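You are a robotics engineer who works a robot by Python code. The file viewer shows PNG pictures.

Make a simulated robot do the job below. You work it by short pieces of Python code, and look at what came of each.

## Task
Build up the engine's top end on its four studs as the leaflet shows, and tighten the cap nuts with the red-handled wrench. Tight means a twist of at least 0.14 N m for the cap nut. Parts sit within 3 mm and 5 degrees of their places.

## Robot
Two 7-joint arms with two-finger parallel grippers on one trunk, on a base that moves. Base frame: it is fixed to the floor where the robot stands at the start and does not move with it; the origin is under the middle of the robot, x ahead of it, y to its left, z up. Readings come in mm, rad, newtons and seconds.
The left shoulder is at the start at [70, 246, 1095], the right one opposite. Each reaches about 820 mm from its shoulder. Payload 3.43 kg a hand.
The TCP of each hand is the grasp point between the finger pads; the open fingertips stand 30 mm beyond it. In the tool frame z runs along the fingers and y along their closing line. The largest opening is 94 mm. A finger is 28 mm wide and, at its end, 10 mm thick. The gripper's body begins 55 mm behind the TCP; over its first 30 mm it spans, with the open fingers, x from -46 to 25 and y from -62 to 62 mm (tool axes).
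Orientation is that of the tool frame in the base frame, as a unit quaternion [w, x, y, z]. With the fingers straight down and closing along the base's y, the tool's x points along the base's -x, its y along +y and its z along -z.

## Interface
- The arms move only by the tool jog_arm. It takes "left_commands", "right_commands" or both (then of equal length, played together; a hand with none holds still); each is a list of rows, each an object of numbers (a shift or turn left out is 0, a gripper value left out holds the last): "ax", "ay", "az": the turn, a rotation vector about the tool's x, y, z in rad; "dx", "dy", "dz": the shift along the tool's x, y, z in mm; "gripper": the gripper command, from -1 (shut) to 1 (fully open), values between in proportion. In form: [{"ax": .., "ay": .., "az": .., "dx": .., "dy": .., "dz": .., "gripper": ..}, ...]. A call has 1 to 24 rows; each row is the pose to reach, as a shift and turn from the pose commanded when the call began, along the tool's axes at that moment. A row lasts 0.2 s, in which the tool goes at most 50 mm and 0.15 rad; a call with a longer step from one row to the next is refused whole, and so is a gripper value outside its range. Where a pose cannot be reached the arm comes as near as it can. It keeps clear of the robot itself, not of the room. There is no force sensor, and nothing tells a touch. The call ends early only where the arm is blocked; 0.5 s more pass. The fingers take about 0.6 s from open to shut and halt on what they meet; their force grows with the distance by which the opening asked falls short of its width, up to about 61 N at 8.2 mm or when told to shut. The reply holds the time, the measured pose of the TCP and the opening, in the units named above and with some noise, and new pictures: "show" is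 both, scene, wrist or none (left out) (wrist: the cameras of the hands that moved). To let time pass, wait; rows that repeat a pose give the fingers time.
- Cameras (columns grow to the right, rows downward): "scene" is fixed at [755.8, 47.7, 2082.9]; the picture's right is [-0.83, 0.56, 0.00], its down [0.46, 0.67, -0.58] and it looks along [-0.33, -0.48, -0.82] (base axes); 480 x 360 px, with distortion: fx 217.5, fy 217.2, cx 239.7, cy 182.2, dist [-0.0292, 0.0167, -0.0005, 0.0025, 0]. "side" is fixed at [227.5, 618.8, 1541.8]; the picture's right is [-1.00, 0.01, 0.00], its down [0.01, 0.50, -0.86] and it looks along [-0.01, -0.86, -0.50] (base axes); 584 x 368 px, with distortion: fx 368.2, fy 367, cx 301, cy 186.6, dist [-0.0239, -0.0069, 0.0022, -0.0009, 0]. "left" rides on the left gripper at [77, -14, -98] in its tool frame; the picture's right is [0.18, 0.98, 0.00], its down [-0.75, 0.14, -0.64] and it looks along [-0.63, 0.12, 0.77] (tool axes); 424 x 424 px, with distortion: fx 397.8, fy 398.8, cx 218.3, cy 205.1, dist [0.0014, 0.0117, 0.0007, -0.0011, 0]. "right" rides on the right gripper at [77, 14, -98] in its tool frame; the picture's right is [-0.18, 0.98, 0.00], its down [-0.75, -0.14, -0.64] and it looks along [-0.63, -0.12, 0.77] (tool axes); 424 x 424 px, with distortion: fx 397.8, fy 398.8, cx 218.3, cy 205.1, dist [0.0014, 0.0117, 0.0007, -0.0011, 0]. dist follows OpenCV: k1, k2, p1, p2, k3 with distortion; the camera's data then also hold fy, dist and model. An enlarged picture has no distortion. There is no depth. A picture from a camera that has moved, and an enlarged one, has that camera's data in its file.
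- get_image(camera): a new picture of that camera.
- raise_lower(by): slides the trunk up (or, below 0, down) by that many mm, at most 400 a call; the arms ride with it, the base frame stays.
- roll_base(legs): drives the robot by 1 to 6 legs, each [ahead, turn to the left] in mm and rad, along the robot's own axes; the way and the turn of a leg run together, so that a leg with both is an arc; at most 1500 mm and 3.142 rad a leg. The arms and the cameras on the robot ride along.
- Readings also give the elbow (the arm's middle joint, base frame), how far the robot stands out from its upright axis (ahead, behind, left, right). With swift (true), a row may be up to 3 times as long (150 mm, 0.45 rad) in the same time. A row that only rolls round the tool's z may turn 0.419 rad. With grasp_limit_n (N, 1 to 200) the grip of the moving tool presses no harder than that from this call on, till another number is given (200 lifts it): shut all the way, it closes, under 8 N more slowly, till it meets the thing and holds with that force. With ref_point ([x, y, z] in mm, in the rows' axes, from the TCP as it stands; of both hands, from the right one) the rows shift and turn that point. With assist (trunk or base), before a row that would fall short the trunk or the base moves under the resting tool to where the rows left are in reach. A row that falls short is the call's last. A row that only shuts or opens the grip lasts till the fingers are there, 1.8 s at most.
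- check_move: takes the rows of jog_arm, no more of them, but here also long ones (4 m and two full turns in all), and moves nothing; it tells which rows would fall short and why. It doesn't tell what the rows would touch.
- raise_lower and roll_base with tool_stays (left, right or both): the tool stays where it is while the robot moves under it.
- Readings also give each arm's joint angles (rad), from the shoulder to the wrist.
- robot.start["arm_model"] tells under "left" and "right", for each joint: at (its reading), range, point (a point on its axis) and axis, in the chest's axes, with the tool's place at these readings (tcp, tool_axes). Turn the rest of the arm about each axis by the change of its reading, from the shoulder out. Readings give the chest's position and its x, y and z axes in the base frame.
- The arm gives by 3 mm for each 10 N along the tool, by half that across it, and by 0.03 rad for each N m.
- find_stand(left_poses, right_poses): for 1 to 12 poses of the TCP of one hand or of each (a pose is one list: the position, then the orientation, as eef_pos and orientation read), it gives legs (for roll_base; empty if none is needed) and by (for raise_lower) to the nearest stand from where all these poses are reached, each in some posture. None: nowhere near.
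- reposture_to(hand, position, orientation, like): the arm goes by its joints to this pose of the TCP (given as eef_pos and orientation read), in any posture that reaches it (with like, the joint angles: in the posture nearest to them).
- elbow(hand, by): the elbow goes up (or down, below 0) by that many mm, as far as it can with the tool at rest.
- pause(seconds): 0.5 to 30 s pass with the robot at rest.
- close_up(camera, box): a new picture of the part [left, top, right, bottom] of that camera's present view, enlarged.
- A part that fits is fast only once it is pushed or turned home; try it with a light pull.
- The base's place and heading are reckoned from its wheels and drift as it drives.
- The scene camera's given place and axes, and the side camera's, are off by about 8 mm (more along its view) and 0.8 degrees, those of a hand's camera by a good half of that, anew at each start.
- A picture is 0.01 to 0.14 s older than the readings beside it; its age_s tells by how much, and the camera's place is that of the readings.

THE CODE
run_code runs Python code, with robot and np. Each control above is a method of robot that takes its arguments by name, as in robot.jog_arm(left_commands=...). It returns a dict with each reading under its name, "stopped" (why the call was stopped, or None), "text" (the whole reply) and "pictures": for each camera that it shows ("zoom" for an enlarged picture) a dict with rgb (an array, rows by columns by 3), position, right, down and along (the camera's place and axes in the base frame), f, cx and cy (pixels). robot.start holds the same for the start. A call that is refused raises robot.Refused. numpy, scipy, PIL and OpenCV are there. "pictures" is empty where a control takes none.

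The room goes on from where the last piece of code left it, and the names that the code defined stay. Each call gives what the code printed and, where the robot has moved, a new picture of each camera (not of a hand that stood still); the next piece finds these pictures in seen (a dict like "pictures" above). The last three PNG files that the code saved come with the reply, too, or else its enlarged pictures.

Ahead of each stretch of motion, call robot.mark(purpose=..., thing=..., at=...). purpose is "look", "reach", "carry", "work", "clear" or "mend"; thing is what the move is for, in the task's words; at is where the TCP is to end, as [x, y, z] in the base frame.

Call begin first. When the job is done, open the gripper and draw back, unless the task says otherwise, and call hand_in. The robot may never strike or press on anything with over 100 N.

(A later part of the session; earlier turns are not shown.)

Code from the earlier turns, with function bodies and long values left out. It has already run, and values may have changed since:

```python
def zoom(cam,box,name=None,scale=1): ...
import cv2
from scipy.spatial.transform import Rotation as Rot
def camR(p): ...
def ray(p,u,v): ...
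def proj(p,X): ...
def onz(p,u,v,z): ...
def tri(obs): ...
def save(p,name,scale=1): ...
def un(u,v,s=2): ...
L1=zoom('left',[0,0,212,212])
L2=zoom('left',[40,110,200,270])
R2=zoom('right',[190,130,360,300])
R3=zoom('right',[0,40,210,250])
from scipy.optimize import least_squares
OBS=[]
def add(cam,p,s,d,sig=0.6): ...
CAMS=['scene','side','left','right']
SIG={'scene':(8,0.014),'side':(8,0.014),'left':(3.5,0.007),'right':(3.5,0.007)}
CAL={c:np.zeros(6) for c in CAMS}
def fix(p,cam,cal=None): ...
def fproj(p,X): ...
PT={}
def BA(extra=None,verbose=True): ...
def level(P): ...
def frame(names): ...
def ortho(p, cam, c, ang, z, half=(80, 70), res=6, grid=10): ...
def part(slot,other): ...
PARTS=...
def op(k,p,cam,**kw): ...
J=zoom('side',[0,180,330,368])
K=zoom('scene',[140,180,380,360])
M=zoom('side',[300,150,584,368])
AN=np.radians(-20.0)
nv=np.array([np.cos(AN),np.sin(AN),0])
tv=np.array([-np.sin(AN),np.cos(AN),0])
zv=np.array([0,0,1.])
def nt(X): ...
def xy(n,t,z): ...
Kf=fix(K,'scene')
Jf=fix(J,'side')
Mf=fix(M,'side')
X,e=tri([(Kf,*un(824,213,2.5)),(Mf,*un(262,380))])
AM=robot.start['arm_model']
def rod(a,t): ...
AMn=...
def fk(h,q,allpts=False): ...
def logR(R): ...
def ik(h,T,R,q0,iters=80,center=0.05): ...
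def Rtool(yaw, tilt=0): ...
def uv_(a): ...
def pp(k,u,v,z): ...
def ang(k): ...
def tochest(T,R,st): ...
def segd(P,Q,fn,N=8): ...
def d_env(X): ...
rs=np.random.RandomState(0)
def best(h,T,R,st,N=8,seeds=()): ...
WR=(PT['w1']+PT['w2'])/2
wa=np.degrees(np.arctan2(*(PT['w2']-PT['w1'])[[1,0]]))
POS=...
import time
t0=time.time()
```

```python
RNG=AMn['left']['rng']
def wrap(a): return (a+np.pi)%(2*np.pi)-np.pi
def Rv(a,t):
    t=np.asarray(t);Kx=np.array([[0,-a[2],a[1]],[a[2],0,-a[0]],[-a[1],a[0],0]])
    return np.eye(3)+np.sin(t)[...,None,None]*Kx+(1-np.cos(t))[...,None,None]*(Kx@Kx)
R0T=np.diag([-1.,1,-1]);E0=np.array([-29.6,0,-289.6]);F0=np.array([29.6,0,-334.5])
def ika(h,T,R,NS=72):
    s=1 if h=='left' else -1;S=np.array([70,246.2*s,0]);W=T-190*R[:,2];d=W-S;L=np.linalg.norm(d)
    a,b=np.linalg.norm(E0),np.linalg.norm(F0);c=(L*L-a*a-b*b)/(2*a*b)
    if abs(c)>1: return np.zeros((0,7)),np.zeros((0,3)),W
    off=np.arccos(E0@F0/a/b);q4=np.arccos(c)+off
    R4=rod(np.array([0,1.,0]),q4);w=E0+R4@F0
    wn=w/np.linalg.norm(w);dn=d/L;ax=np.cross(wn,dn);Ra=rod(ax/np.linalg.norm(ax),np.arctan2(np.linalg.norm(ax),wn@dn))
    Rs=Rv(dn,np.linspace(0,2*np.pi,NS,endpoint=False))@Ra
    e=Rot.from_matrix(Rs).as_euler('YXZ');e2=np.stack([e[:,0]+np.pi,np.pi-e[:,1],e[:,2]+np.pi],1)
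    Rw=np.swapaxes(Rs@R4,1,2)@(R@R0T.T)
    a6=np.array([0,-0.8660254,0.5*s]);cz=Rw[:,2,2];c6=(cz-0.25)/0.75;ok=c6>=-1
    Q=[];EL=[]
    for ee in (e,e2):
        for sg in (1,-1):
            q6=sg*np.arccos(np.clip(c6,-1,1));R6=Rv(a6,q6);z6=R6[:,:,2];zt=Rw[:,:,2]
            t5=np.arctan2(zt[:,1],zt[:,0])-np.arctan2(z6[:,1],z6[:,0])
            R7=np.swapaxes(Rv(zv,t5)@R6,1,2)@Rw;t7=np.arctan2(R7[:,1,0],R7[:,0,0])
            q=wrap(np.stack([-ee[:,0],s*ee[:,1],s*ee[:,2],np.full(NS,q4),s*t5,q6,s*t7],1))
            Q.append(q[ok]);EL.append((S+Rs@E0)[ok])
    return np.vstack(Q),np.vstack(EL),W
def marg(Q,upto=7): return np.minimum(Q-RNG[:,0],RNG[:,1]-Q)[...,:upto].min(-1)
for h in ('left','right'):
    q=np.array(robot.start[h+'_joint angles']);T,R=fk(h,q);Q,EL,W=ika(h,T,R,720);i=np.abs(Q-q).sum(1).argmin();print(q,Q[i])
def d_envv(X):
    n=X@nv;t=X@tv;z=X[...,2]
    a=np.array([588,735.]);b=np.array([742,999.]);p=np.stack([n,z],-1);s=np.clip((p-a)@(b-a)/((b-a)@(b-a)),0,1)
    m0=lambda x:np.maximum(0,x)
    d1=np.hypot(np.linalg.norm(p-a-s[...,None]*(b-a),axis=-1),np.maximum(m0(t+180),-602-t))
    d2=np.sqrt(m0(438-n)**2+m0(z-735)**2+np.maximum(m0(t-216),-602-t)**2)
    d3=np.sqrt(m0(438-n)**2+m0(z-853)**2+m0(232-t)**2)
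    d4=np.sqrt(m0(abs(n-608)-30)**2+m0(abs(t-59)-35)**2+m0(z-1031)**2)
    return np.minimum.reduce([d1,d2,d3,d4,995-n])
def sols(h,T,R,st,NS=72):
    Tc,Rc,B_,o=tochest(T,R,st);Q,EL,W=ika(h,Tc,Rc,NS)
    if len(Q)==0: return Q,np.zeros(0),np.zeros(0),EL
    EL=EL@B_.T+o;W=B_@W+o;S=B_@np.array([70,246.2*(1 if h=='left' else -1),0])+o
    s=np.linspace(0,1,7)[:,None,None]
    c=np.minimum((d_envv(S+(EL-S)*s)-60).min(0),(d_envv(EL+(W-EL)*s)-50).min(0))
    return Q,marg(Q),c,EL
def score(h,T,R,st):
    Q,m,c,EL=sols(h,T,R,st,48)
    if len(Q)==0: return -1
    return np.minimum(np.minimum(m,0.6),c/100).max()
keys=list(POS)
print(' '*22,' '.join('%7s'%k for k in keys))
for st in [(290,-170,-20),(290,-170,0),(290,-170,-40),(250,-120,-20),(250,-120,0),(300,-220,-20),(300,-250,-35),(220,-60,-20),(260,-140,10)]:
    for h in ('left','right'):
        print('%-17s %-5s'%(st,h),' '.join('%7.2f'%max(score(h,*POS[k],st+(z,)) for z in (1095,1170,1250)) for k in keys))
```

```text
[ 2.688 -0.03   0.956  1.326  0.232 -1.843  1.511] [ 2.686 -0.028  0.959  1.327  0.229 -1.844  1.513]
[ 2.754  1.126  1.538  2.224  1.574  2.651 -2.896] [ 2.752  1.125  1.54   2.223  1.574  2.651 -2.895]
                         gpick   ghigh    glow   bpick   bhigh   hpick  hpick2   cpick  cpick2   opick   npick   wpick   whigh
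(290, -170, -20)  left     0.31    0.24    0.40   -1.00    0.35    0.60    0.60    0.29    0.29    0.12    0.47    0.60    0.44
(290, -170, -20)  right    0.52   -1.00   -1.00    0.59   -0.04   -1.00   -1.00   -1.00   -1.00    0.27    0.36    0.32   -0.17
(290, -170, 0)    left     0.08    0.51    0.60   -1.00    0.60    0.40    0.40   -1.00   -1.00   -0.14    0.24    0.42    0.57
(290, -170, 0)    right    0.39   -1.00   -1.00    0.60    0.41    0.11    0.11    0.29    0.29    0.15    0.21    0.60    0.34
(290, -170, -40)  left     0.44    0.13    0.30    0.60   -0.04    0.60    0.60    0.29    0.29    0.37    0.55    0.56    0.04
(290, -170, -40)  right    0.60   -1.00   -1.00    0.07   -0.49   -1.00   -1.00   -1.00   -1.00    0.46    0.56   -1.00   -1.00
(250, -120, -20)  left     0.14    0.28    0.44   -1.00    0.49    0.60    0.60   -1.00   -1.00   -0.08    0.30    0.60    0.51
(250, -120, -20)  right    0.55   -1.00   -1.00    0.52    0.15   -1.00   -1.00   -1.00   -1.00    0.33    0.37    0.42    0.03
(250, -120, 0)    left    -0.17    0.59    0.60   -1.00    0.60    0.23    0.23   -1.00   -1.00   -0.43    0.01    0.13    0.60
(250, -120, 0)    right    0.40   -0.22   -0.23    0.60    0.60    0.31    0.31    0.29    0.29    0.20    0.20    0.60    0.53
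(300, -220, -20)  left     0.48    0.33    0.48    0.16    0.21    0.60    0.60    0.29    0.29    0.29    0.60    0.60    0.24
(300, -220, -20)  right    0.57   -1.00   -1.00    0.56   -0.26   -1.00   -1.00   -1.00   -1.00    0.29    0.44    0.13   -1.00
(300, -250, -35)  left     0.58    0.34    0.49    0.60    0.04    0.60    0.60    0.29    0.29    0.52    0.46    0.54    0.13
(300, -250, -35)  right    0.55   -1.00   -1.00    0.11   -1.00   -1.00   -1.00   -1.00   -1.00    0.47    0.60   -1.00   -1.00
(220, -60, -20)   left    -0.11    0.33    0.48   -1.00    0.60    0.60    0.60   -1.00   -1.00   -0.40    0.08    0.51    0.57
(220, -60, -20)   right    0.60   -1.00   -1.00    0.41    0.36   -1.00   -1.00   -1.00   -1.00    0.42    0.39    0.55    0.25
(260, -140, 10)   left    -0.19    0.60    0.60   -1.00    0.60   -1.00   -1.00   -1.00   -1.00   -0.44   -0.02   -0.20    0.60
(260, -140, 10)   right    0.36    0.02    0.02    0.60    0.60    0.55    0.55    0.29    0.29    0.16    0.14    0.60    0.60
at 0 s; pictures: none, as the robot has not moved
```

```python
def ony(p,u,v,y):
    o,d=ray(p,u,v); return o+d*(y-o[1])/d[1]
for uv in [(300,637),(675,310),(450,300)]: print('chest left face',ony(Mf,*un(*uv),172))
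for uv in [(824,213),(885,108),(988,40)]: print('chest right face',ony(Kf,*un(*uv,2.5),-172))
print('back wall',nt(onz(Mf,*un(868,415),0)),nt(onz(Mf,*un(925,740),0)))
def quat(R):
    x,y,z,w=Rot.from_matrix(R).as_quat();return [float(w),float(x),float(y),float(z)]
def Rq(q): return Rot.from_quat([q[1],q[2],q[3],q[0]]).as_matrix()
def pl(T,R): return [float(a) for a in T]+quat(R)
def standof(r):
    x,y,h=-3.5,1.8,-0.003
    for a,t in r['legs'] or []:
        ch=a*(np.sinc(t/2/np.pi));x+=ch*np.cos(h+t/2);y+=ch*np.sin(h+t/2);h+=t
    return nt([x,y,0])[:2].round(),round(np.degrees(h)),r.get('by')
r=robot.find_stand(left_poses=[pl(*POS[k]) for k in ('gpick','ghigh','glow')],right_poses=[pl(*POS[k]) for k in ('bpick','bhigh','hpick','cpick','opick','npick','wpick','whigh')]);print(r)
r=robot.find_stand(left_poses=[pl(*POS[k]) for k in ('gpick','ghigh','glow','bpick','bhigh','hpick','cpick','opick','npick','wpick','whigh')]);print(r)
r=robot.find_stand(right_poses=[pl(*POS[k]) for k in ('bpick','bhigh','hpick','cpick','opick','npick','wpick','whigh')]);print(r)
print(robot.check_move(right_commands=[dict(dx=-100,dz=200)]))
```

```text
chest left face [128.994 172.    945.316]
chest left face [ -28.504  172.    1177.957]
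chest left face [  77.267  172.    1184.307]
chest right face [ 105.335 -172.     899.22 ]
chest right face [ 110.983 -172.    1155.065]
chest right face [ -59.024 -172.    1136.156]
back wall [ -695.867 -1294.321     0.   ] [-672.642 -635.446    0.   ]
{'stopped': None, 'text': 'legs: None\nby: None', 'legs': None, 'by': None, 'pictures': {}}
{'stopped': None, 'text': 'legs: [[0.0, -1.19], [403.9, 0.0], [0.0, 0.143]]\nby: 100.0', 'legs': [[0.0, -1.19], [403.9, 0.0], [0.0, 0.143]], 'by': 100.0, 'pictures': {}}
{'stopped': None, 'text': 'legs: [[0.0, -0.321], [237.2, 0.0], [0.0, 0.845]]\nby: 100.0', 'legs': [[0.0, -0.321], [237.2, 0.0], [0.0, 0.845]], 'by': 100.0, 'pictures': {}}
{'stopped': None, 'text': 'every row is in reach', 'every row is in reach': '', 'pictures': {}}
at 0 s; pictures: scene, side
```

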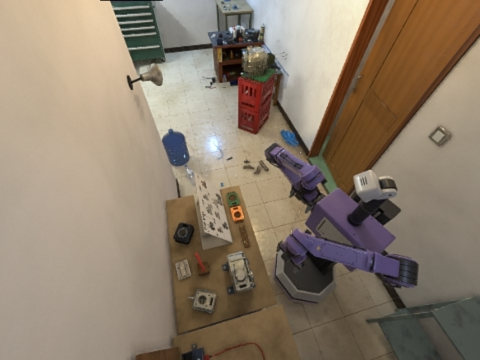

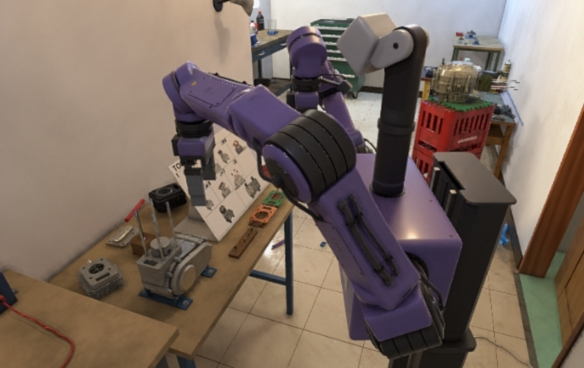

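```python
def d_chest(X):
    m0=lambda x:np.maximum(0,x)
    d=np.sqrt(np.maximum(m0(X[...,0]-130),-200-X[...,0])**2+m0(abs(X[...,1])-177)**2+np.maximum(m0(X[...,2]-90),-190-X[...,2])**2)
    d2=np.sqrt(m0(np.hypot(X[...,0]-50,X[...,1])-60)**2+np.maximum(m0(X[...,2]-520),-X[...,2])**2)
    return np.minimum(d,d2)
def sols(h,T,R,st,NS=72):
    Tc,Rc,B_,o=tochest(T,R,st);Q,EL,W=ika(h,Tc,Rc,NS)
    if len(Q)==0: return Q,np.zeros(0),np.zeros(0),EL
    s=np.linspace(0,1,7)[:,None,None];S=np.array([70,246.2*(1 if h=='left' else -1),0])
    ch=min((d_chest(Tc-np.array([[55],[120],[190]])*Rc[:,2])-np.array([70,70,55])).min(),d_chest(Tc+Rc@np.array([77,0,-98]))-25)
    cc=np.minimum((d_chest(EL+(W-EL)*s)-50).min(0),(d_chest(S+(EL-S)*(0.6+0.4*s))-50).min(0))
    EL=EL@B_.T+o;W=B_@W+o;S=B_@S+o
    c=np.minimum((d_envv(S+(EL-S)*s)-60).min(0),(d_envv(EL+(W-EL)*s)-50).min(0))
    return Q,marg(Q),np.minimum(np.minimum(c+10,cc+15),ch),EL
POS['blow']=(pp('eng',10,0,980),Rtool(70))
POS['npick4']=(PT['n4']+[0,0,20],Rtool(160))
keys=['gpick','ghigh','glow','bpick','bhigh','blow','hpick','cpick','opick','npick','npick4','wpick','whigh']
res={}
t0=time.time()
for n in (180,220,260,300):
  for t in range(-320,41,60):
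    if min(np.hypot(n-470,t-172),np.hypot(n-485,t+558))<345: continue
    for hd in (-60,-45,-30,-15,0,15,30):
        st=(n,t,hd)
        res[st]={h:[max(score(h,*POS[k],st+(z,)) for z in (1120,1240)) for k in keys] for h in ('left','right')}
print(time.time()-t0)
def val(st,mode):
    L=np.array(res[st]['left']);R=np.array(res[st]['right']);i=keys.index
    g=L[:3].min()
    def task(A,ks): return min(A[i(k)] for k in ks+['bhigh','blow'])
    ts=[['bpick'],['hpick'],['cpick'],['opick'],['npick','npick4'],['wpick','whigh']]
    if mode=='any': return min([g]+[max(task(L,k),task(R,k)) for k in ts])
    if mode=='R': return min([task(R,k) for k in ts])
    if mode=='L': return min([g]+[task(L,k) for k in ts])
print(' '*22,' '.join('%6s'%k for k in keys))
for mode in ('any','R','L'):
    print(mode)
    for st in sorted(res,key=lambda s:-val(s,mode))[:4]:
        for h in ('left','right'): print('%-17s %-5s'%(st,h),' '.join('%6.2f'%v for v in res[st][h]))
```

```text
8.581523656845093
                        gpick  ghigh   glow  bpick  bhigh   blow  hpick  cpick  opick  npick npick4  wpick  whigh
any
(180, -320, -45)  left    0.60   0.60   0.60   0.60   0.32   0.29   0.60   0.39   0.57   0.34   0.25   0.60   0.39
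(180, -320, -45)  right   0.20  -1.00  -1.00  -1.00  -1.00  -1.00  -1.00  -1.00   0.48   0.16  -0.24  -1.00  -1.00
(220, -320, -45)  left    0.57   0.60   0.60   0.60   0.33   0.18   0.60   0.39   0.51   0.28   0.18   0.60   0.36
(220, -320, -45)  right   0.26  -1.00  -1.00  -1.00  -1.00  -1.00  -1.00  -1.00   0.54   0.21  -0.17  -1.00  -1.00
(180, -260, -45)  left    0.60   0.59   0.60   0.55   0.21   0.18   0.60   0.39   0.60   0.45   0.29   0.60   0.27
(180, -260, -45)  right   0.37  -1.00  -1.00  -1.00  -1.00  -1.00  -1.00  -1.00   0.60   0.36  -0.01  -1.00  -1.00
(180, -320, -60)  left    0.48   0.53   0.60   0.60   0.48   0.30   0.60   0.39   0.38   0.20   0.17   0.60   0.56
(180, -320, -60)  right  -0.01  -1.00  -1.00  -1.00  -1.00  -1.00  -1.00  -1.00   0.20  -0.09  -0.52  -1.00  -1.00
R
(180, -20, 0)     left   -1.00   0.60   0.60  -1.00   0.56   0.56  -1.00  -1.00  -1.00  -1.00  -0.07  -1.00   0.52
(180, -20, 0)     right   0.51   0.24   0.25   0.60   0.60   0.60   0.46   0.34   0.39   0.27   0.30   0.60   0.60
(180, -20, 15)    left   -1.00   0.60   0.60  -1.00   0.19   0.19  -1.00  -1.00  -1.00  -1.00  -0.34  -1.00   0.11
(180, -20, 15)    right   0.49   0.56   0.56   0.60   0.58   0.35   0.60   0.39   0.39   0.22   0.19   0.60   0.60
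(220, -80, 0)     left   -0.45   0.60   0.60  -1.00   0.60   0.60  -1.00  -1.00  -1.00  -0.18   0.19  -1.00   0.60
(220, -80, 0)     right   0.41   0.02   0.02   0.60   0.60   0.60   0.41   0.36   0.24   0.19   0.29   0.60   0.60
(180, -140, 15)   left   -0.58   0.60   0.60  -1.00   0.48   0.49  -1.00  -1.00  -1.00  -0.26   0.08  -1.00   0.38
(180, -140, 15)   right   0.39   0.15   0.16   0.60   0.60   0.60   0.60   0.39   0.22   0.18   0.30   0.60   0.60
L
(180, -320, -45)  left    0.60   0.60   0.60   0.60   0.32   0.29   0.60   0.39   0.57   0.34   0.25   0.60   0.39
(180, -320, -45)  right   0.20  -1.00  -1.00  -1.00  -1.00  -1.00  -1.00  -1.00   0.48   0.16  -0.24  -1.00  -1.00
(220, -320, -45)  left    0.57   0.60   0.60   0.60   0.33   0.18   0.60   0.39   0.51   0.28   0.18   0.60   0.36
(220, -320, -45)  right   0.26  -1.00  -1.00  -1.00  -1.00  -1.00  -1.00  -1.00   0.54   0.21  -0.17  -1.00  -1.00
(180, -260, -45)  left    0.60   0.59   0.60   0.55   0.21   0.18   0.60   0.39   0.60   0.45   0.29   0.60   0.27
(180, -260, -45)  right   0.37  -1.00  -1.00  -1.00  -1.00  -1.00  -1.00  -1.00   0.60   0.36  -0.01  -1.00  -1.00
(180, -320, -60)  left    0.48   0.53   0.60   0.60   0.48   0.30   0.60   0.39   0.38   0.20   0.17   0.60   0.56
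(180, -320, -60)  right  -0.01  -1.00  -1.00  -1.00  -1.00  -1.00  -1.00  -1.00   0.20  -0.09  -0.52  -1.00  -1.00
at 0 s; pictures: none, as the robot has not moved
```

```python
res2={}
for n in (140,160,180,200):
  for t in (-60,-30,0,30):
    if min(np.hypot(n-470,t-172),np.hypot(n-485,t+558))<345: continue
    for hd in (0,7,14,21):
        st=(n,t,hd)
        res2[st]=np.array([[score('right',*POS[k],st+(z,)) for k in keys] for z in (1130,1190,1250)])
print(' '*22,' '.join('%6s'%k for k in keys))
for st in sorted(res2,key=lambda s:-res2[s].max(0).min()-0.3*res2[s].max(0).mean())[:6]:
    for i,z in enumerate((1130,1190,1250)): print('%-17s %-5s'%(st,z),' '.join('%6.2f'%v for v in res2[st][i]))
```

```text
gpick  ghigh   glow  bpick  bhigh   blow  hpick  cpick  opick  npick npick4  wpick  whigh
(140, 30, 14)     1130    0.30   0.49   0.60   0.60   0.56   0.33   0.60   0.39   0.30   0.06  -0.04   0.60   0.40
(140, 30, 14)     1190    0.47   0.60   0.60   0.60   0.44   0.32   0.60   0.37   0.43   0.20   0.12   0.60   0.55
(140, 30, 14)     1250    0.60   0.60   0.60   0.60   0.37   0.36   0.60  -1.00   0.60   0.38   0.30   0.60   0.60
(140, -30, 14)    1130    0.20   0.36   0.51   0.60   0.60   0.48   0.57   0.39   0.16  -0.02  -0.03   0.60   0.52
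(140, -30, 14)    1190    0.37   0.43   0.52   0.60   0.59   0.48   0.56  -1.00   0.30   0.13   0.12   0.60   0.60
(140, -30, 14)    1250    0.57   0.49   0.51   0.60   0.52   0.51   0.45  -1.00   0.47   0.31   0.30   0.60   0.60
(160, 0, 7)       1130    0.21   0.35   0.45   0.60   0.60   0.47   0.57   0.39   0.18  -0.01  -0.03   0.60   0.53
(160, 0, 7)       1190    0.39   0.40   0.47   0.60   0.58   0.46   0.57  -1.00   0.32   0.14   0.12   0.60   0.60
(160, 0, 7)       1250    0.59   0.44   0.47   0.60   0.50   0.49   0.47  -1.00   0.48   0.32   0.30   0.60   0.60
(140, 0, 14)      1130    0.25   0.45   0.56   0.60   0.60   0.40   0.60   0.39   0.23   0.01  -0.04   0.60   0.49
(140, 0, 14)      1190    0.42   0.52   0.57   0.60   0.51   0.40   0.60   0.25   0.36   0.16   0.12   0.60   0.60
(140, 0, 14)      1250    0.60   0.57   0.60   0.60   0.44   0.43   0.60  -1.00   0.53   0.34   0.30   0.60   0.60
(160, -30, 7)     1130    0.17   0.24   0.37   0.60   0.60   0.55   0.51   0.39   0.12  -0.04  -0.01   0.60   0.56
(160, -30, 7)     1190    0.35   0.32   0.36   0.60   0.60   0.55   0.46  -1.00   0.26   0.12   0.14   0.60   0.60
(160, -30, 7)     1250    0.55   0.35   0.35   0.60   0.59   0.58  -1.00  -1.00   0.43   0.30   0.32   0.60   0.60
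(140, -60, 14)    1130    0.16   0.29   0.41   0.60   0.60   0.57   0.51   0.39   0.10  -0.05  -0.01   0.60   0.51
(140, -60, 14)    1190    0.34   0.37   0.44   0.60   0.60   0.56   0.44  -1.00   0.24   0.11   0.14   0.60   0.60
(140, -60, 14)    1250    0.54   0.40   0.43   0.60   0.60   0.59  -1.00  -1.00   0.42   0.29   0.32   0.60   0.60
at 0 s; pictures: none, as the robot has not moved
```

```python
from scipy.spatial.transform import Slerp
from scipy.ndimage import gaussian_filter1d
CMD={};LAST={};LOG=[]
def upd(r,sync=False,quiet=False):
    LAST.update({k:v for k,v in r.items() if k!='pictures'});LOG.append({k:v for k,v in r.items() if k not in('pictures','text')})
    if sync:
        for h in ('left','right'): CMD[h]=(np.array(r[h+'_eef_pos'],float),Rq(r[h+'_orientation']))
    if not quiet: print(r['text'])
def meas(h='right'): return np.array(LAST[h+'_eef_pos'],float),Rq(LAST[h+'_orientation'])
upd(robot.start,True,True)
robot.mark(purpose='reach',thing='green base gasket',at=[327,-595,900])
r=robot.raise_lower(by=155);upd(r,True)
r=robot.roll_base(legs=[[75,-0.27],[77,0.51]]);upd(r,True)
```

```text
t: 2.6
left_eef_pos: [421.0, -50.0, 1322.1]
left_orientation: [0.0, 0.0, 1.0, 0.001]
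left_width: 94.1
left_joint angles: [2.686, -0.028, 0.958, 1.33, 0.227, -1.84, 1.511]
left_elbow: [213.5, 216.5, 1501.9]
right_eef_pos: [203.5, -210.9, 1361.8]
right_orientation: [-0.001, 0.0, 1.0, 0.0]
right_width: 93.9
right_joint angles: [2.751, 1.127, 1.541, 2.227, 1.576, 2.648, -2.89]
right_elbow: [127.4, -494.9, 1391.0]
trunk travel left (down, up): [-830.0, 10.0]
robot x, y, heading: [-3.5, 1.8, -0.003]
stands out: [476.0, 272.0, 311.0, 560.0]
chest position: [-0.2, -0.6, 1250.5]
chest axes: [[1.0, 0.0, -0.0003], [0.0, 1.0, 0.0003], [0.0003, -0.0003, 1.0]]
t: 6.1
left_eef_pos: [570.6, 38.8, 1323.3]
left_orientation: [0.0, -0.117, 0.993, 0.0]
left_width: 94.1
left_joint angles: [2.688, -0.028, 0.956, 1.328, 0.23, -1.841, 1.511]
left_elbow: [306.9, 245.1, 1500.0]
right_eef_pos: [398.4, -169.1, 1361.7]
right_orientation: [0.0, -0.118, 0.993, 0.001]
right_width: 93.9
right_joint angles: [2.751, 1.127, 1.541, 2.225, 1.576, 2.648, -2.89]
right_elbow: [390.5, -461.1, 1390.2]
trunk travel left (down, up): [-831.0, 9.0]
robot x, y, heading: [151.2, -12.0, 0.236]
stands out: [476.0, 272.0, 311.0, 560.0]
chest position: [149.8, -13.9, 1250.5]
chest axes: [[0.9723, 0.2337, 0.0004], [-0.2337, 0.9723, 0.0005], [-0.0002, -0.0006, 1.0]]
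at 6 s; pictures: scene, right, left, side
```

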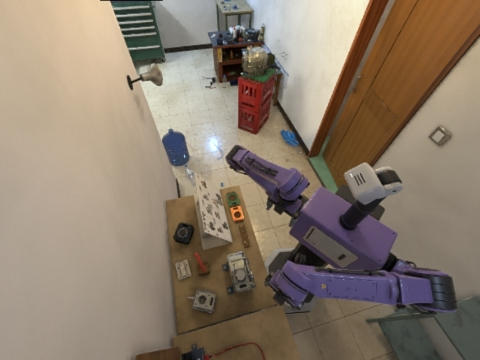

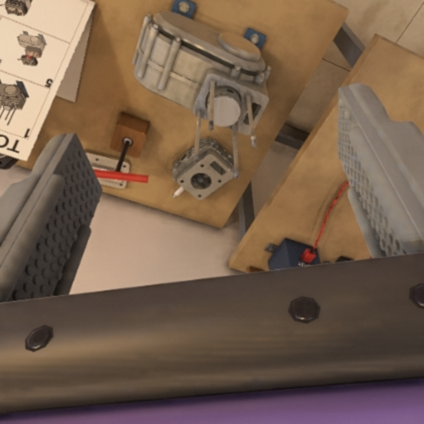

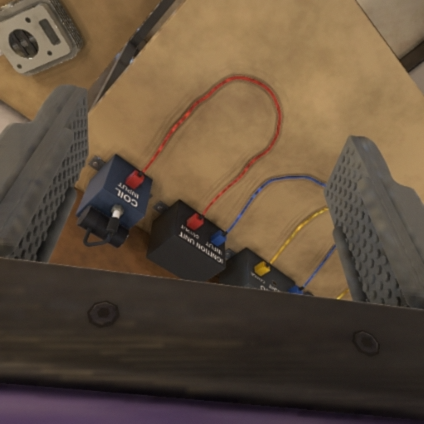

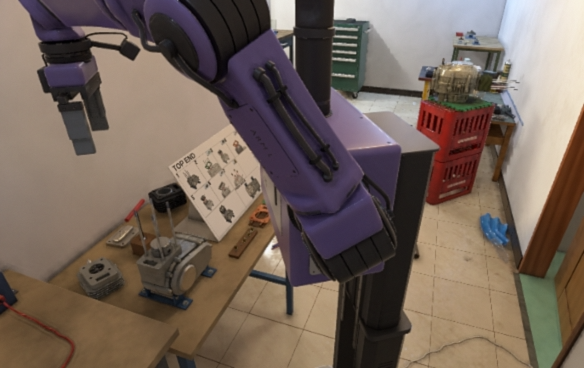

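```python
P1=zoom('side',[165,120,262,181]);P2=zoom('side',[175,165,272,226]);P3=zoom('side',[175,190,272,251])
c0=xy(588,-180,738.6);c1=xy(741.6,-180.6,998);ey=(c1-c0)/np.linalg.norm(c1-c0)
U,V=np.meshgrid(np.arange(0,425,0.3),np.arange(305,-5,-0.3));X=PT['BL']+U[...,None]*(PT['BR']-PT['BL'])/np.linalg.norm(PT['BR']-PT['BL'])+V[...,None]*(PT['TL']-PT['BL'])/np.linalg.norm(PT['TL']-PT['BL'])
out=np.zeros(U.shape+(3,),np.uint8)
for p in (P3,P1,P2):
    uv=fproj(fix(p,'side'),X.reshape(-1,3)).reshape(*U.shape,2).astype(np.float32)
    im=cv2.remap(p['rgb'],uv[...,0],uv[...,1],cv2.INTER_CUBIC);m=(uv[...,0]>2)&(uv[...,0]<581)&(uv[...,1]>2)&(uv[...,1]<369);out[m]=im[m]
save(out,'a.png')
R4=zoom('right',[130,0,300,170]);save(R4,'b.png',2.5)
R5=zoom('right',[80,100,250,270]);save(R5,'c.png',2.5)
L3=zoom('left',[0,0,100,100])
for h,p in (('right',R4),('left',L3)):
    T,R=meas(h);print(h,R.T@(p['position']-T),R.T@p['along'],R.T@p['right'])
for h in ('right','left'):
    p=robot.start['pictures'][h];T=np.array(robot.start[h+'_eef_pos']);R=Rq(robot.start[h+'_orientation']);print(h,R.T@(p['position']-T),R.T@p['along'],R.T@p['right'])
```

```text
right [ 76.658  13.227 -97.392] [-0.631 -0.119  0.767] [-0.184  0.983  0.   ]
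left [ 77.119 -15.089 -99.4  ] [-0.632  0.118  0.766] [0.186 0.983 0.001]
right [ 76.7  13.7 -97.7] [-0.63  -0.117  0.767] [-0.183  0.983  0.   ]
left [ 77.8   -13.806 -97.128] [-0.631  0.116  0.767] [0.184 0.983 0.003]
at 6 s; pictures: a.png, b.png, c.png
```

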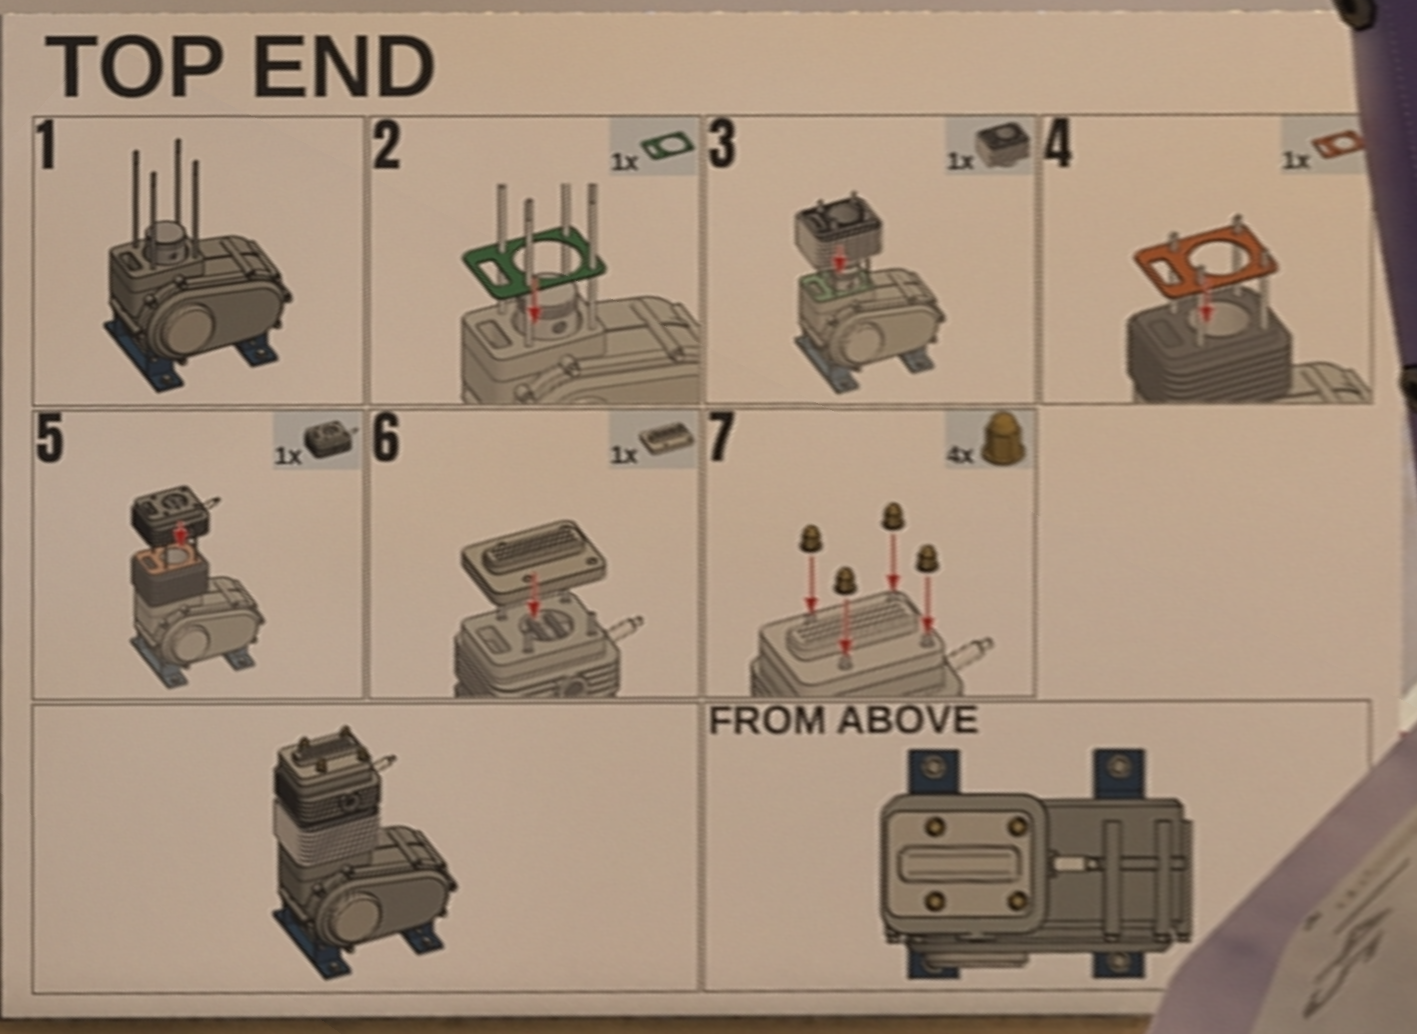

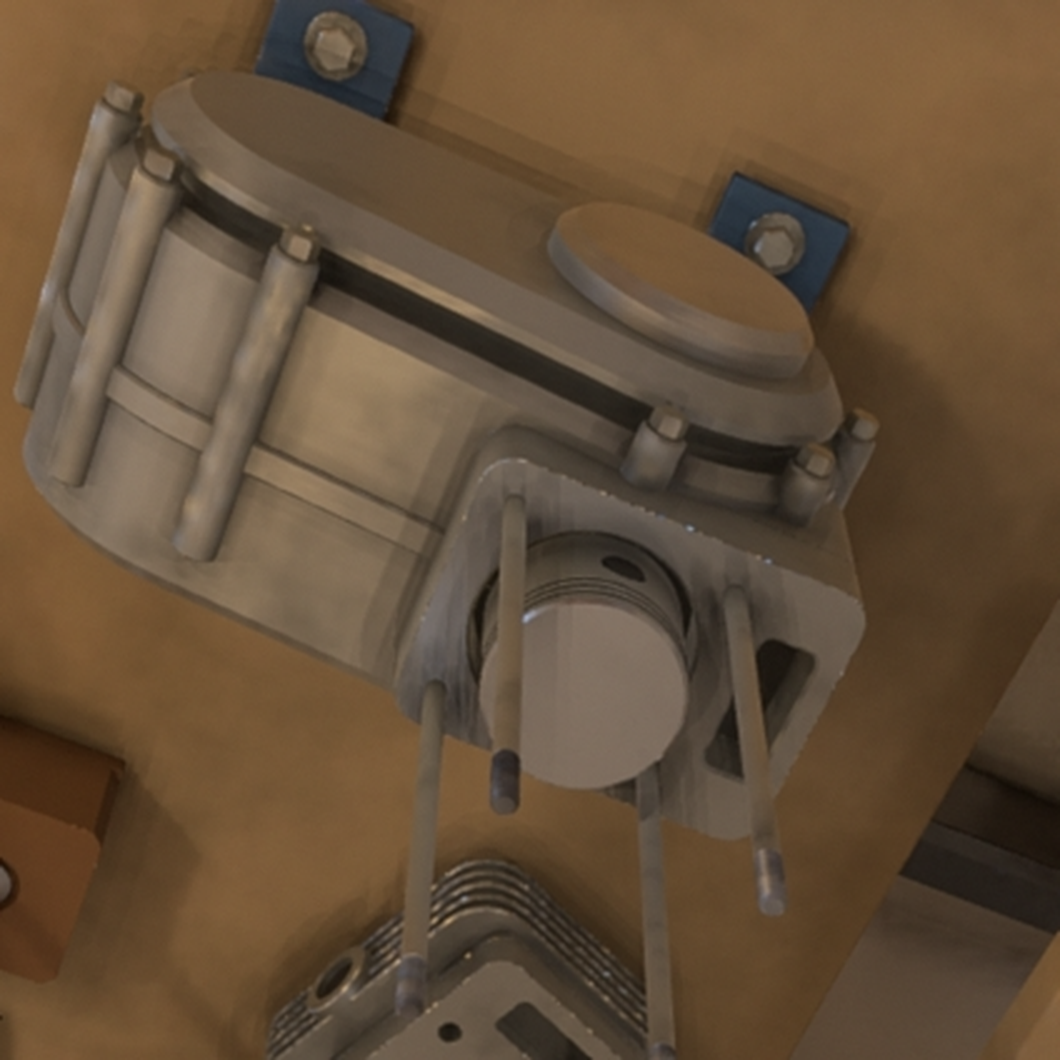

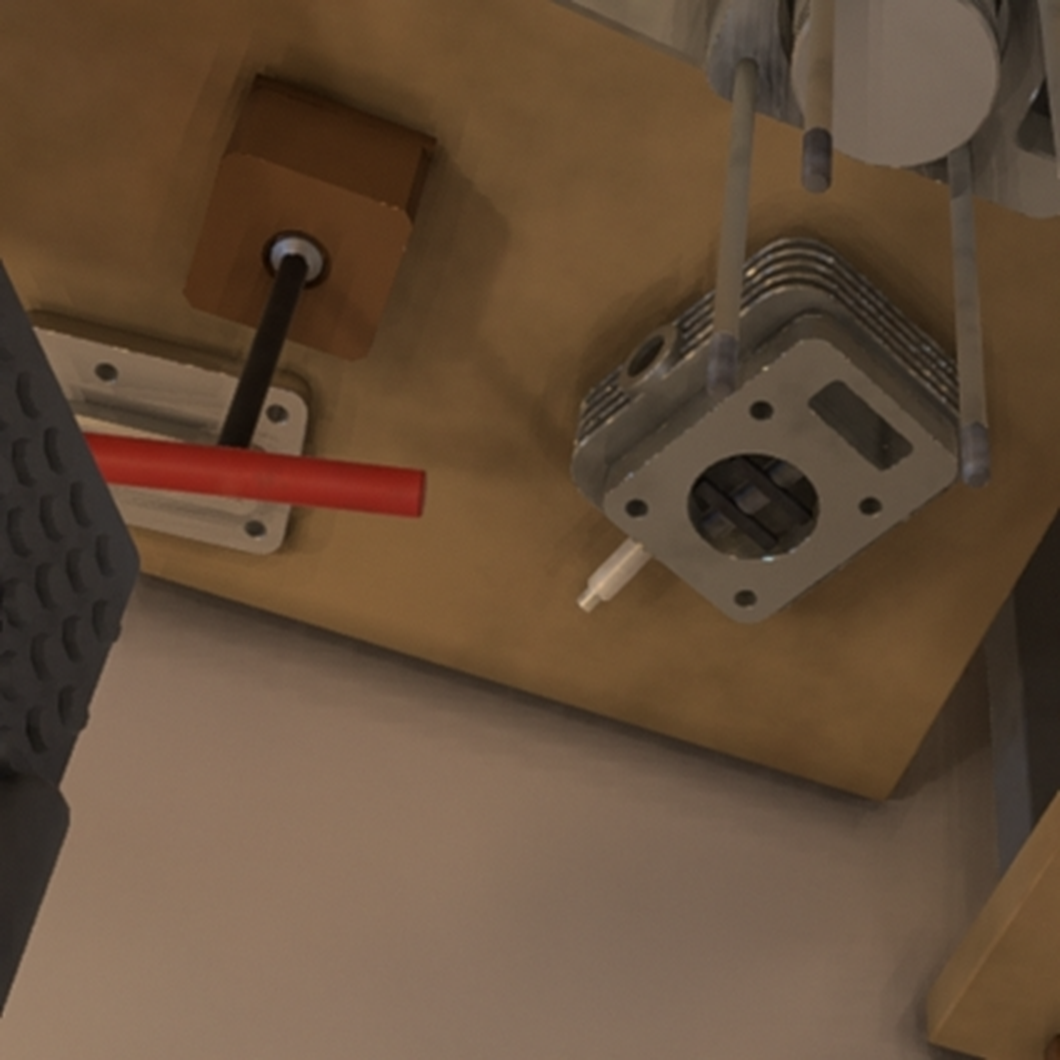

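```python
for p in (L1,L2,R2,R3): p['epoch']=0
BASE0=np.zeros(3)
POSE={}   # per-stop correction of a hand camera's pose
def pkey(p,cam): return (cam,)+tuple(np.round(p['position'],1))
def fix(p,cam,cal=None,b0=None,dp=None):
    c=(CAL[cam] if cal is None else cal);b0=BASE0 if b0 is None else b0
    if '_R0' not in p:
        U,_,Vt=np.linalg.svd(camR(p).T);p['_R0']=U@Vt
    R0=p['_R0'];R=R0@cv2.Rodrigues(np.array(c[3:],float))[0];pos=np.array(p['position'])+R0@c[:3]
    if cam in('left','right'):
        dp=POSE.get(pkey(p,cam)) if dp is None else dp
        if dp is not None: R=cv2.Rodrigues(np.array(dp[3:],float))[0]@R;pos=pos+dp[:3]
    if p.get('epoch',1)==0:
        Rb=rod(zv,b0[2]);R=Rb@R;pos=Rb@pos+np.array([b0[0],b0[1],0])
    q=dict(p);q['position']=pos;q['right'],q['down'],q['along']=R.T;q.pop('_R0')
    return q
PSIG=(0.4,0.0008)
def BA(extra=None,verbose=False):
    names=sorted({o[2] for o in OBS})
    names=[n for n in names if len({tuple(np.round(o[1]['position']/10)) for o in OBS if o[2]==n})>=2]
    X0=[tri([(fix(o[1],o[0]),o[3],o[4]) for o in OBS if o[2]==n])[0] for n in names]
    idx={n:i for i,n in enumerate(names)}
    groups={}
    for o in OBS:
        if o[2] in idx: groups.setdefault(id(o[1]),[]).append(o)
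    pk=sorted({pkey(g[0][1],g[0][0]) for g in groups.values() if g[0][0] in('left','right')});NP=27+6*len(pk)
    G_=[(g[0][0],g[0][1],[idx[o[2]] for o in g],np.array([[o[3],o[4]] for o in g]),np.array([[o[5]] for o in g]),pk.index(pkey(g[0][1],g[0][0])) if g[0][0] in('left','right') else None) for g in groups.values()]
    def res(x):
        cal={c:x[6*i:6*i+6] for i,c in enumerate(CAMS)};X=x[NP:].reshape(-1,3);D=x[27:NP].reshape(-1,6);r=[]
        for cam,p,ii,uv,sg,k in G_:
            q=fix(p,cam,cal[cam],x[24:27],None if k is None else D[k])
            r.append(((fproj(q,X[ii])-uv)/sg).ravel())
        for c in CAMS: r.append(cal[c][:3]/SIG[c][0]);r.append(cal[c][3:]/SIG[c][1])
        r.append(x[24:27]/np.array([5,5,0.01]));r.append((D[:,:3]/PSIG[0]).ravel());r.append((D[:,3:]/PSIG[1]).ravel())
        if extra: r.append(np.array(extra({n:X[i] for n,i in idx.items()})))
        return np.concatenate(r)
    x0=np.concatenate([CAL[c] for c in CAMS]+[BASE0]+[POSE.get(k,np.zeros(6)) for k in pk]+X0)
    s=least_squares(res,x0,loss='soft_l1',f_scale=2,x_scale='jac',max_nfev=25)
    for i,c in enumerate(CAMS): CAL[c]=s.x[6*i:6*i+6].copy()
    BASE0[:]=s.x[24:27]
    for i,k in enumerate(pk): POSE[k]=s.x[27+6*i:33+6*i].copy()
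    X=s.x[NP:].reshape(-1,3)
    for n,i in idx.items(): PT[n]=X[i].copy()
    r=res(s.x);k=0
    for g in groups.values():
        for o in g:
            if np.hypot(*r[k:k+2])>3.5: print('big',o[0],o[2],r[k:k+2].round(1))
            k+=2
    print('rms',np.sqrt(np.mean(r[:k]**2)),'base0',BASE0[:2],np.degrees(BASE0[2]))
    cov=np.linalg.pinv(s.jac.T@s.jac);sd=np.sqrt(np.diag(cov))
    for i,c in enumerate(CAMS): print(c,CAL[c][:3].round(1),np.degrees(CAL[c][3:]).round(2),'sd',sd[6*i:6*i+3].round(1),np.degrees(sd[6*i+3:6*i+6]).round(2))
    print('pose corr',[(k[0][0],POSE[k][:3].round(1).tolist(),np.degrees(POSE[k][3:]).round(2).tolist()) for k in pk])
    if verbose:
        for n in names: print(n,PT[n].round(1))
    if 'g3' not in idx: PT['g3']=PT['g2']+PT['g4']-PT['g1']
    PARTS.update(eng=part(['b1','b2'],['b3','b4']),tips=part(['t1','t2'],['t3','t4']),org=part(['o3','o4'],['o1','o2']),bar=part(['c3','c4'],['c1','c2']),head=part(['h2','h3'],['h1','h4']),cov=part(['v3','v4'],['v1','v2']),grn=part(['g1','g2'],['g3','g4']))
    for k,v in PARTS.items(): print(k,v[0].round(1),np.degrees(v[1]).round(2),v[2].round(2),v[3].round(2))
from scipy.ndimage import map_coordinates
def circ(p,cam,X,r,sign=1,search=1.5,Rn=np.eye(3),arc=None,it=2,chan=None):
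    # fit a circle (dark inside for sign=1) lying in the plane through X; returns centre, radius, rms
    q=fix(p,cam);g=p['rgb'].astype(float).mean(2) if chan is None else p['rgb'].astype(float)@np.array(chan);X=np.array(X,float)
    th=np.linspace(0,2*np.pi,72,endpoint=False) if arc is None else np.radians(np.linspace(arc[0],arc[1],72))
    D=np.cos(th)[:,None]*Rn[:,0]+np.sin(th)[:,None]*Rn[:,1]
    for _ in range(it):
        rr=np.linspace(max(0.3,r-search),r+search,61);P=X+rr[None,:,None]*D[:,None,:]
        uv=fproj(q,P.reshape(-1,3));v=map_coordinates(g,[uv[:,1],uv[:,0]],order=3,mode='nearest').reshape(len(th),-1)
        d=gaussian_filter1d(v,2,axis=1,order=1);d=np.abs(d) if sign==0 else d*sign
        k=d.argmax(1);w=d.max(1);w=np.clip(w/np.percentile(w,70),0,1);re=rr[k]
        pts=np.stack([re*np.cos(th),re*np.sin(th)],1)
        s=least_squares(lambda c:w*(np.hypot(*(pts-c[:2]).T)-c[2]),[0,0,r],loss='cauchy',f_scale=0.15)
        X=X+Rn[:,0]*s.x[0]+Rn[:,1]*s.x[1];r=s.x[2];search=max(0.8,search*0.6)
    return X,r,float(np.median(np.abs(s.fun)))
def refine(names,r=3.8):
    for i,o in enumerate(OBS):
        if o[2] in names:
            q=fix(o[1],o[0]);X=onz(q,o[3],o[4],PT[o[2]][2]);X2,rr,e=circ(o[1],o[0],X,r)
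            uv=fproj(q,X2)[0]
            if np.hypot(*(uv-o[3:5]))<1.5 and e<0.25: OBS[i]=(o[0],o[1],o[2],uv[0],uv[1],0.3)
            else: print('kept',o[0],o[2],(uv-o[3:5]).round(2),round(rr,2),round(e,2))
add('right',R4,2.5,dict(fNR=(334,46),fNS=(774,245),k0=(864,424),k1=(818,459),k2=(671,421),k3=(299,241),k4=(158,161),b1=(735,597),b3=(514,502),b4=(435,688),t1=(772,905),t3=(505,803),t4=(409,1006),h2=(449,1031)))
add('right',R5,2.5,dict(h1=(636,508),h2=(761,410),h3=(870,506),h4=(745,598),v1=(255,528),v2=(276,413),v3=(106,372),t2=(976,476),t3=(816,182),t4=(721,385)))
save(L3,'a.png',2.5)
HOLES=[a+b for a in 'oghvc' for b in '1234']
refine(HOLES)
BA(level)
```

```text
big scene b3 [-0.8 -3.8]
rms 0.7082712207961042 base0 [-0.861 -1.478] 0.1699050020178777
scene [-2.  -3.8 -6.3] [0.36 1.1  0.08] sd [3.3 3.  4.2] [0.09 0.17 0.21]
side [ 1.3 -0.1  1.8] [-0.36 -0.05 -0.27] sd [3.7 2.8 3.9] [0.09 0.21 0.15]
left [-1.6 -1.   0.7] [-0.23  0.05 -0.28] sd [2.4 2.4 2.5] [0.12 0.18 0.2 ]
right [ 2.  -0.2 -0.1] [ 0.23 -0.31 -0.12] sd [2.6 2.4 2.4] [0.11 0.17 0.19]
pose corr [('l', [0.0, -0.0, -0.0], [-0.0, -0.0, 0.0]), ('r', [-0.0, 0.0, 0.1], [0.01, -0.01, -0.0]), ('r', [0.0, 0.0, -0.1], [-0.02, 0.01, -0.0])]
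eng [ 592.7 -153.1  883.4] 69.68 58.27 52.3
tips [ 592.5 -153.2 1028.4] 69.81 58.21 52.13
org [ 359.1 -513.6  747.7] -110.05 58.5 52.29
bar [ 730.5 -575.9  815.2] -138.23 58.37 52.41
head [ 815.1 -187.6  787.1] 135.5 58.38 52.32
cov [ 834.7 -389.7  742.3] -103.89 58.33 52.77
grn [ 310.7 -646.   747.8] 69.96 58.47 52.43
at 6 s; pictures: a.png
```

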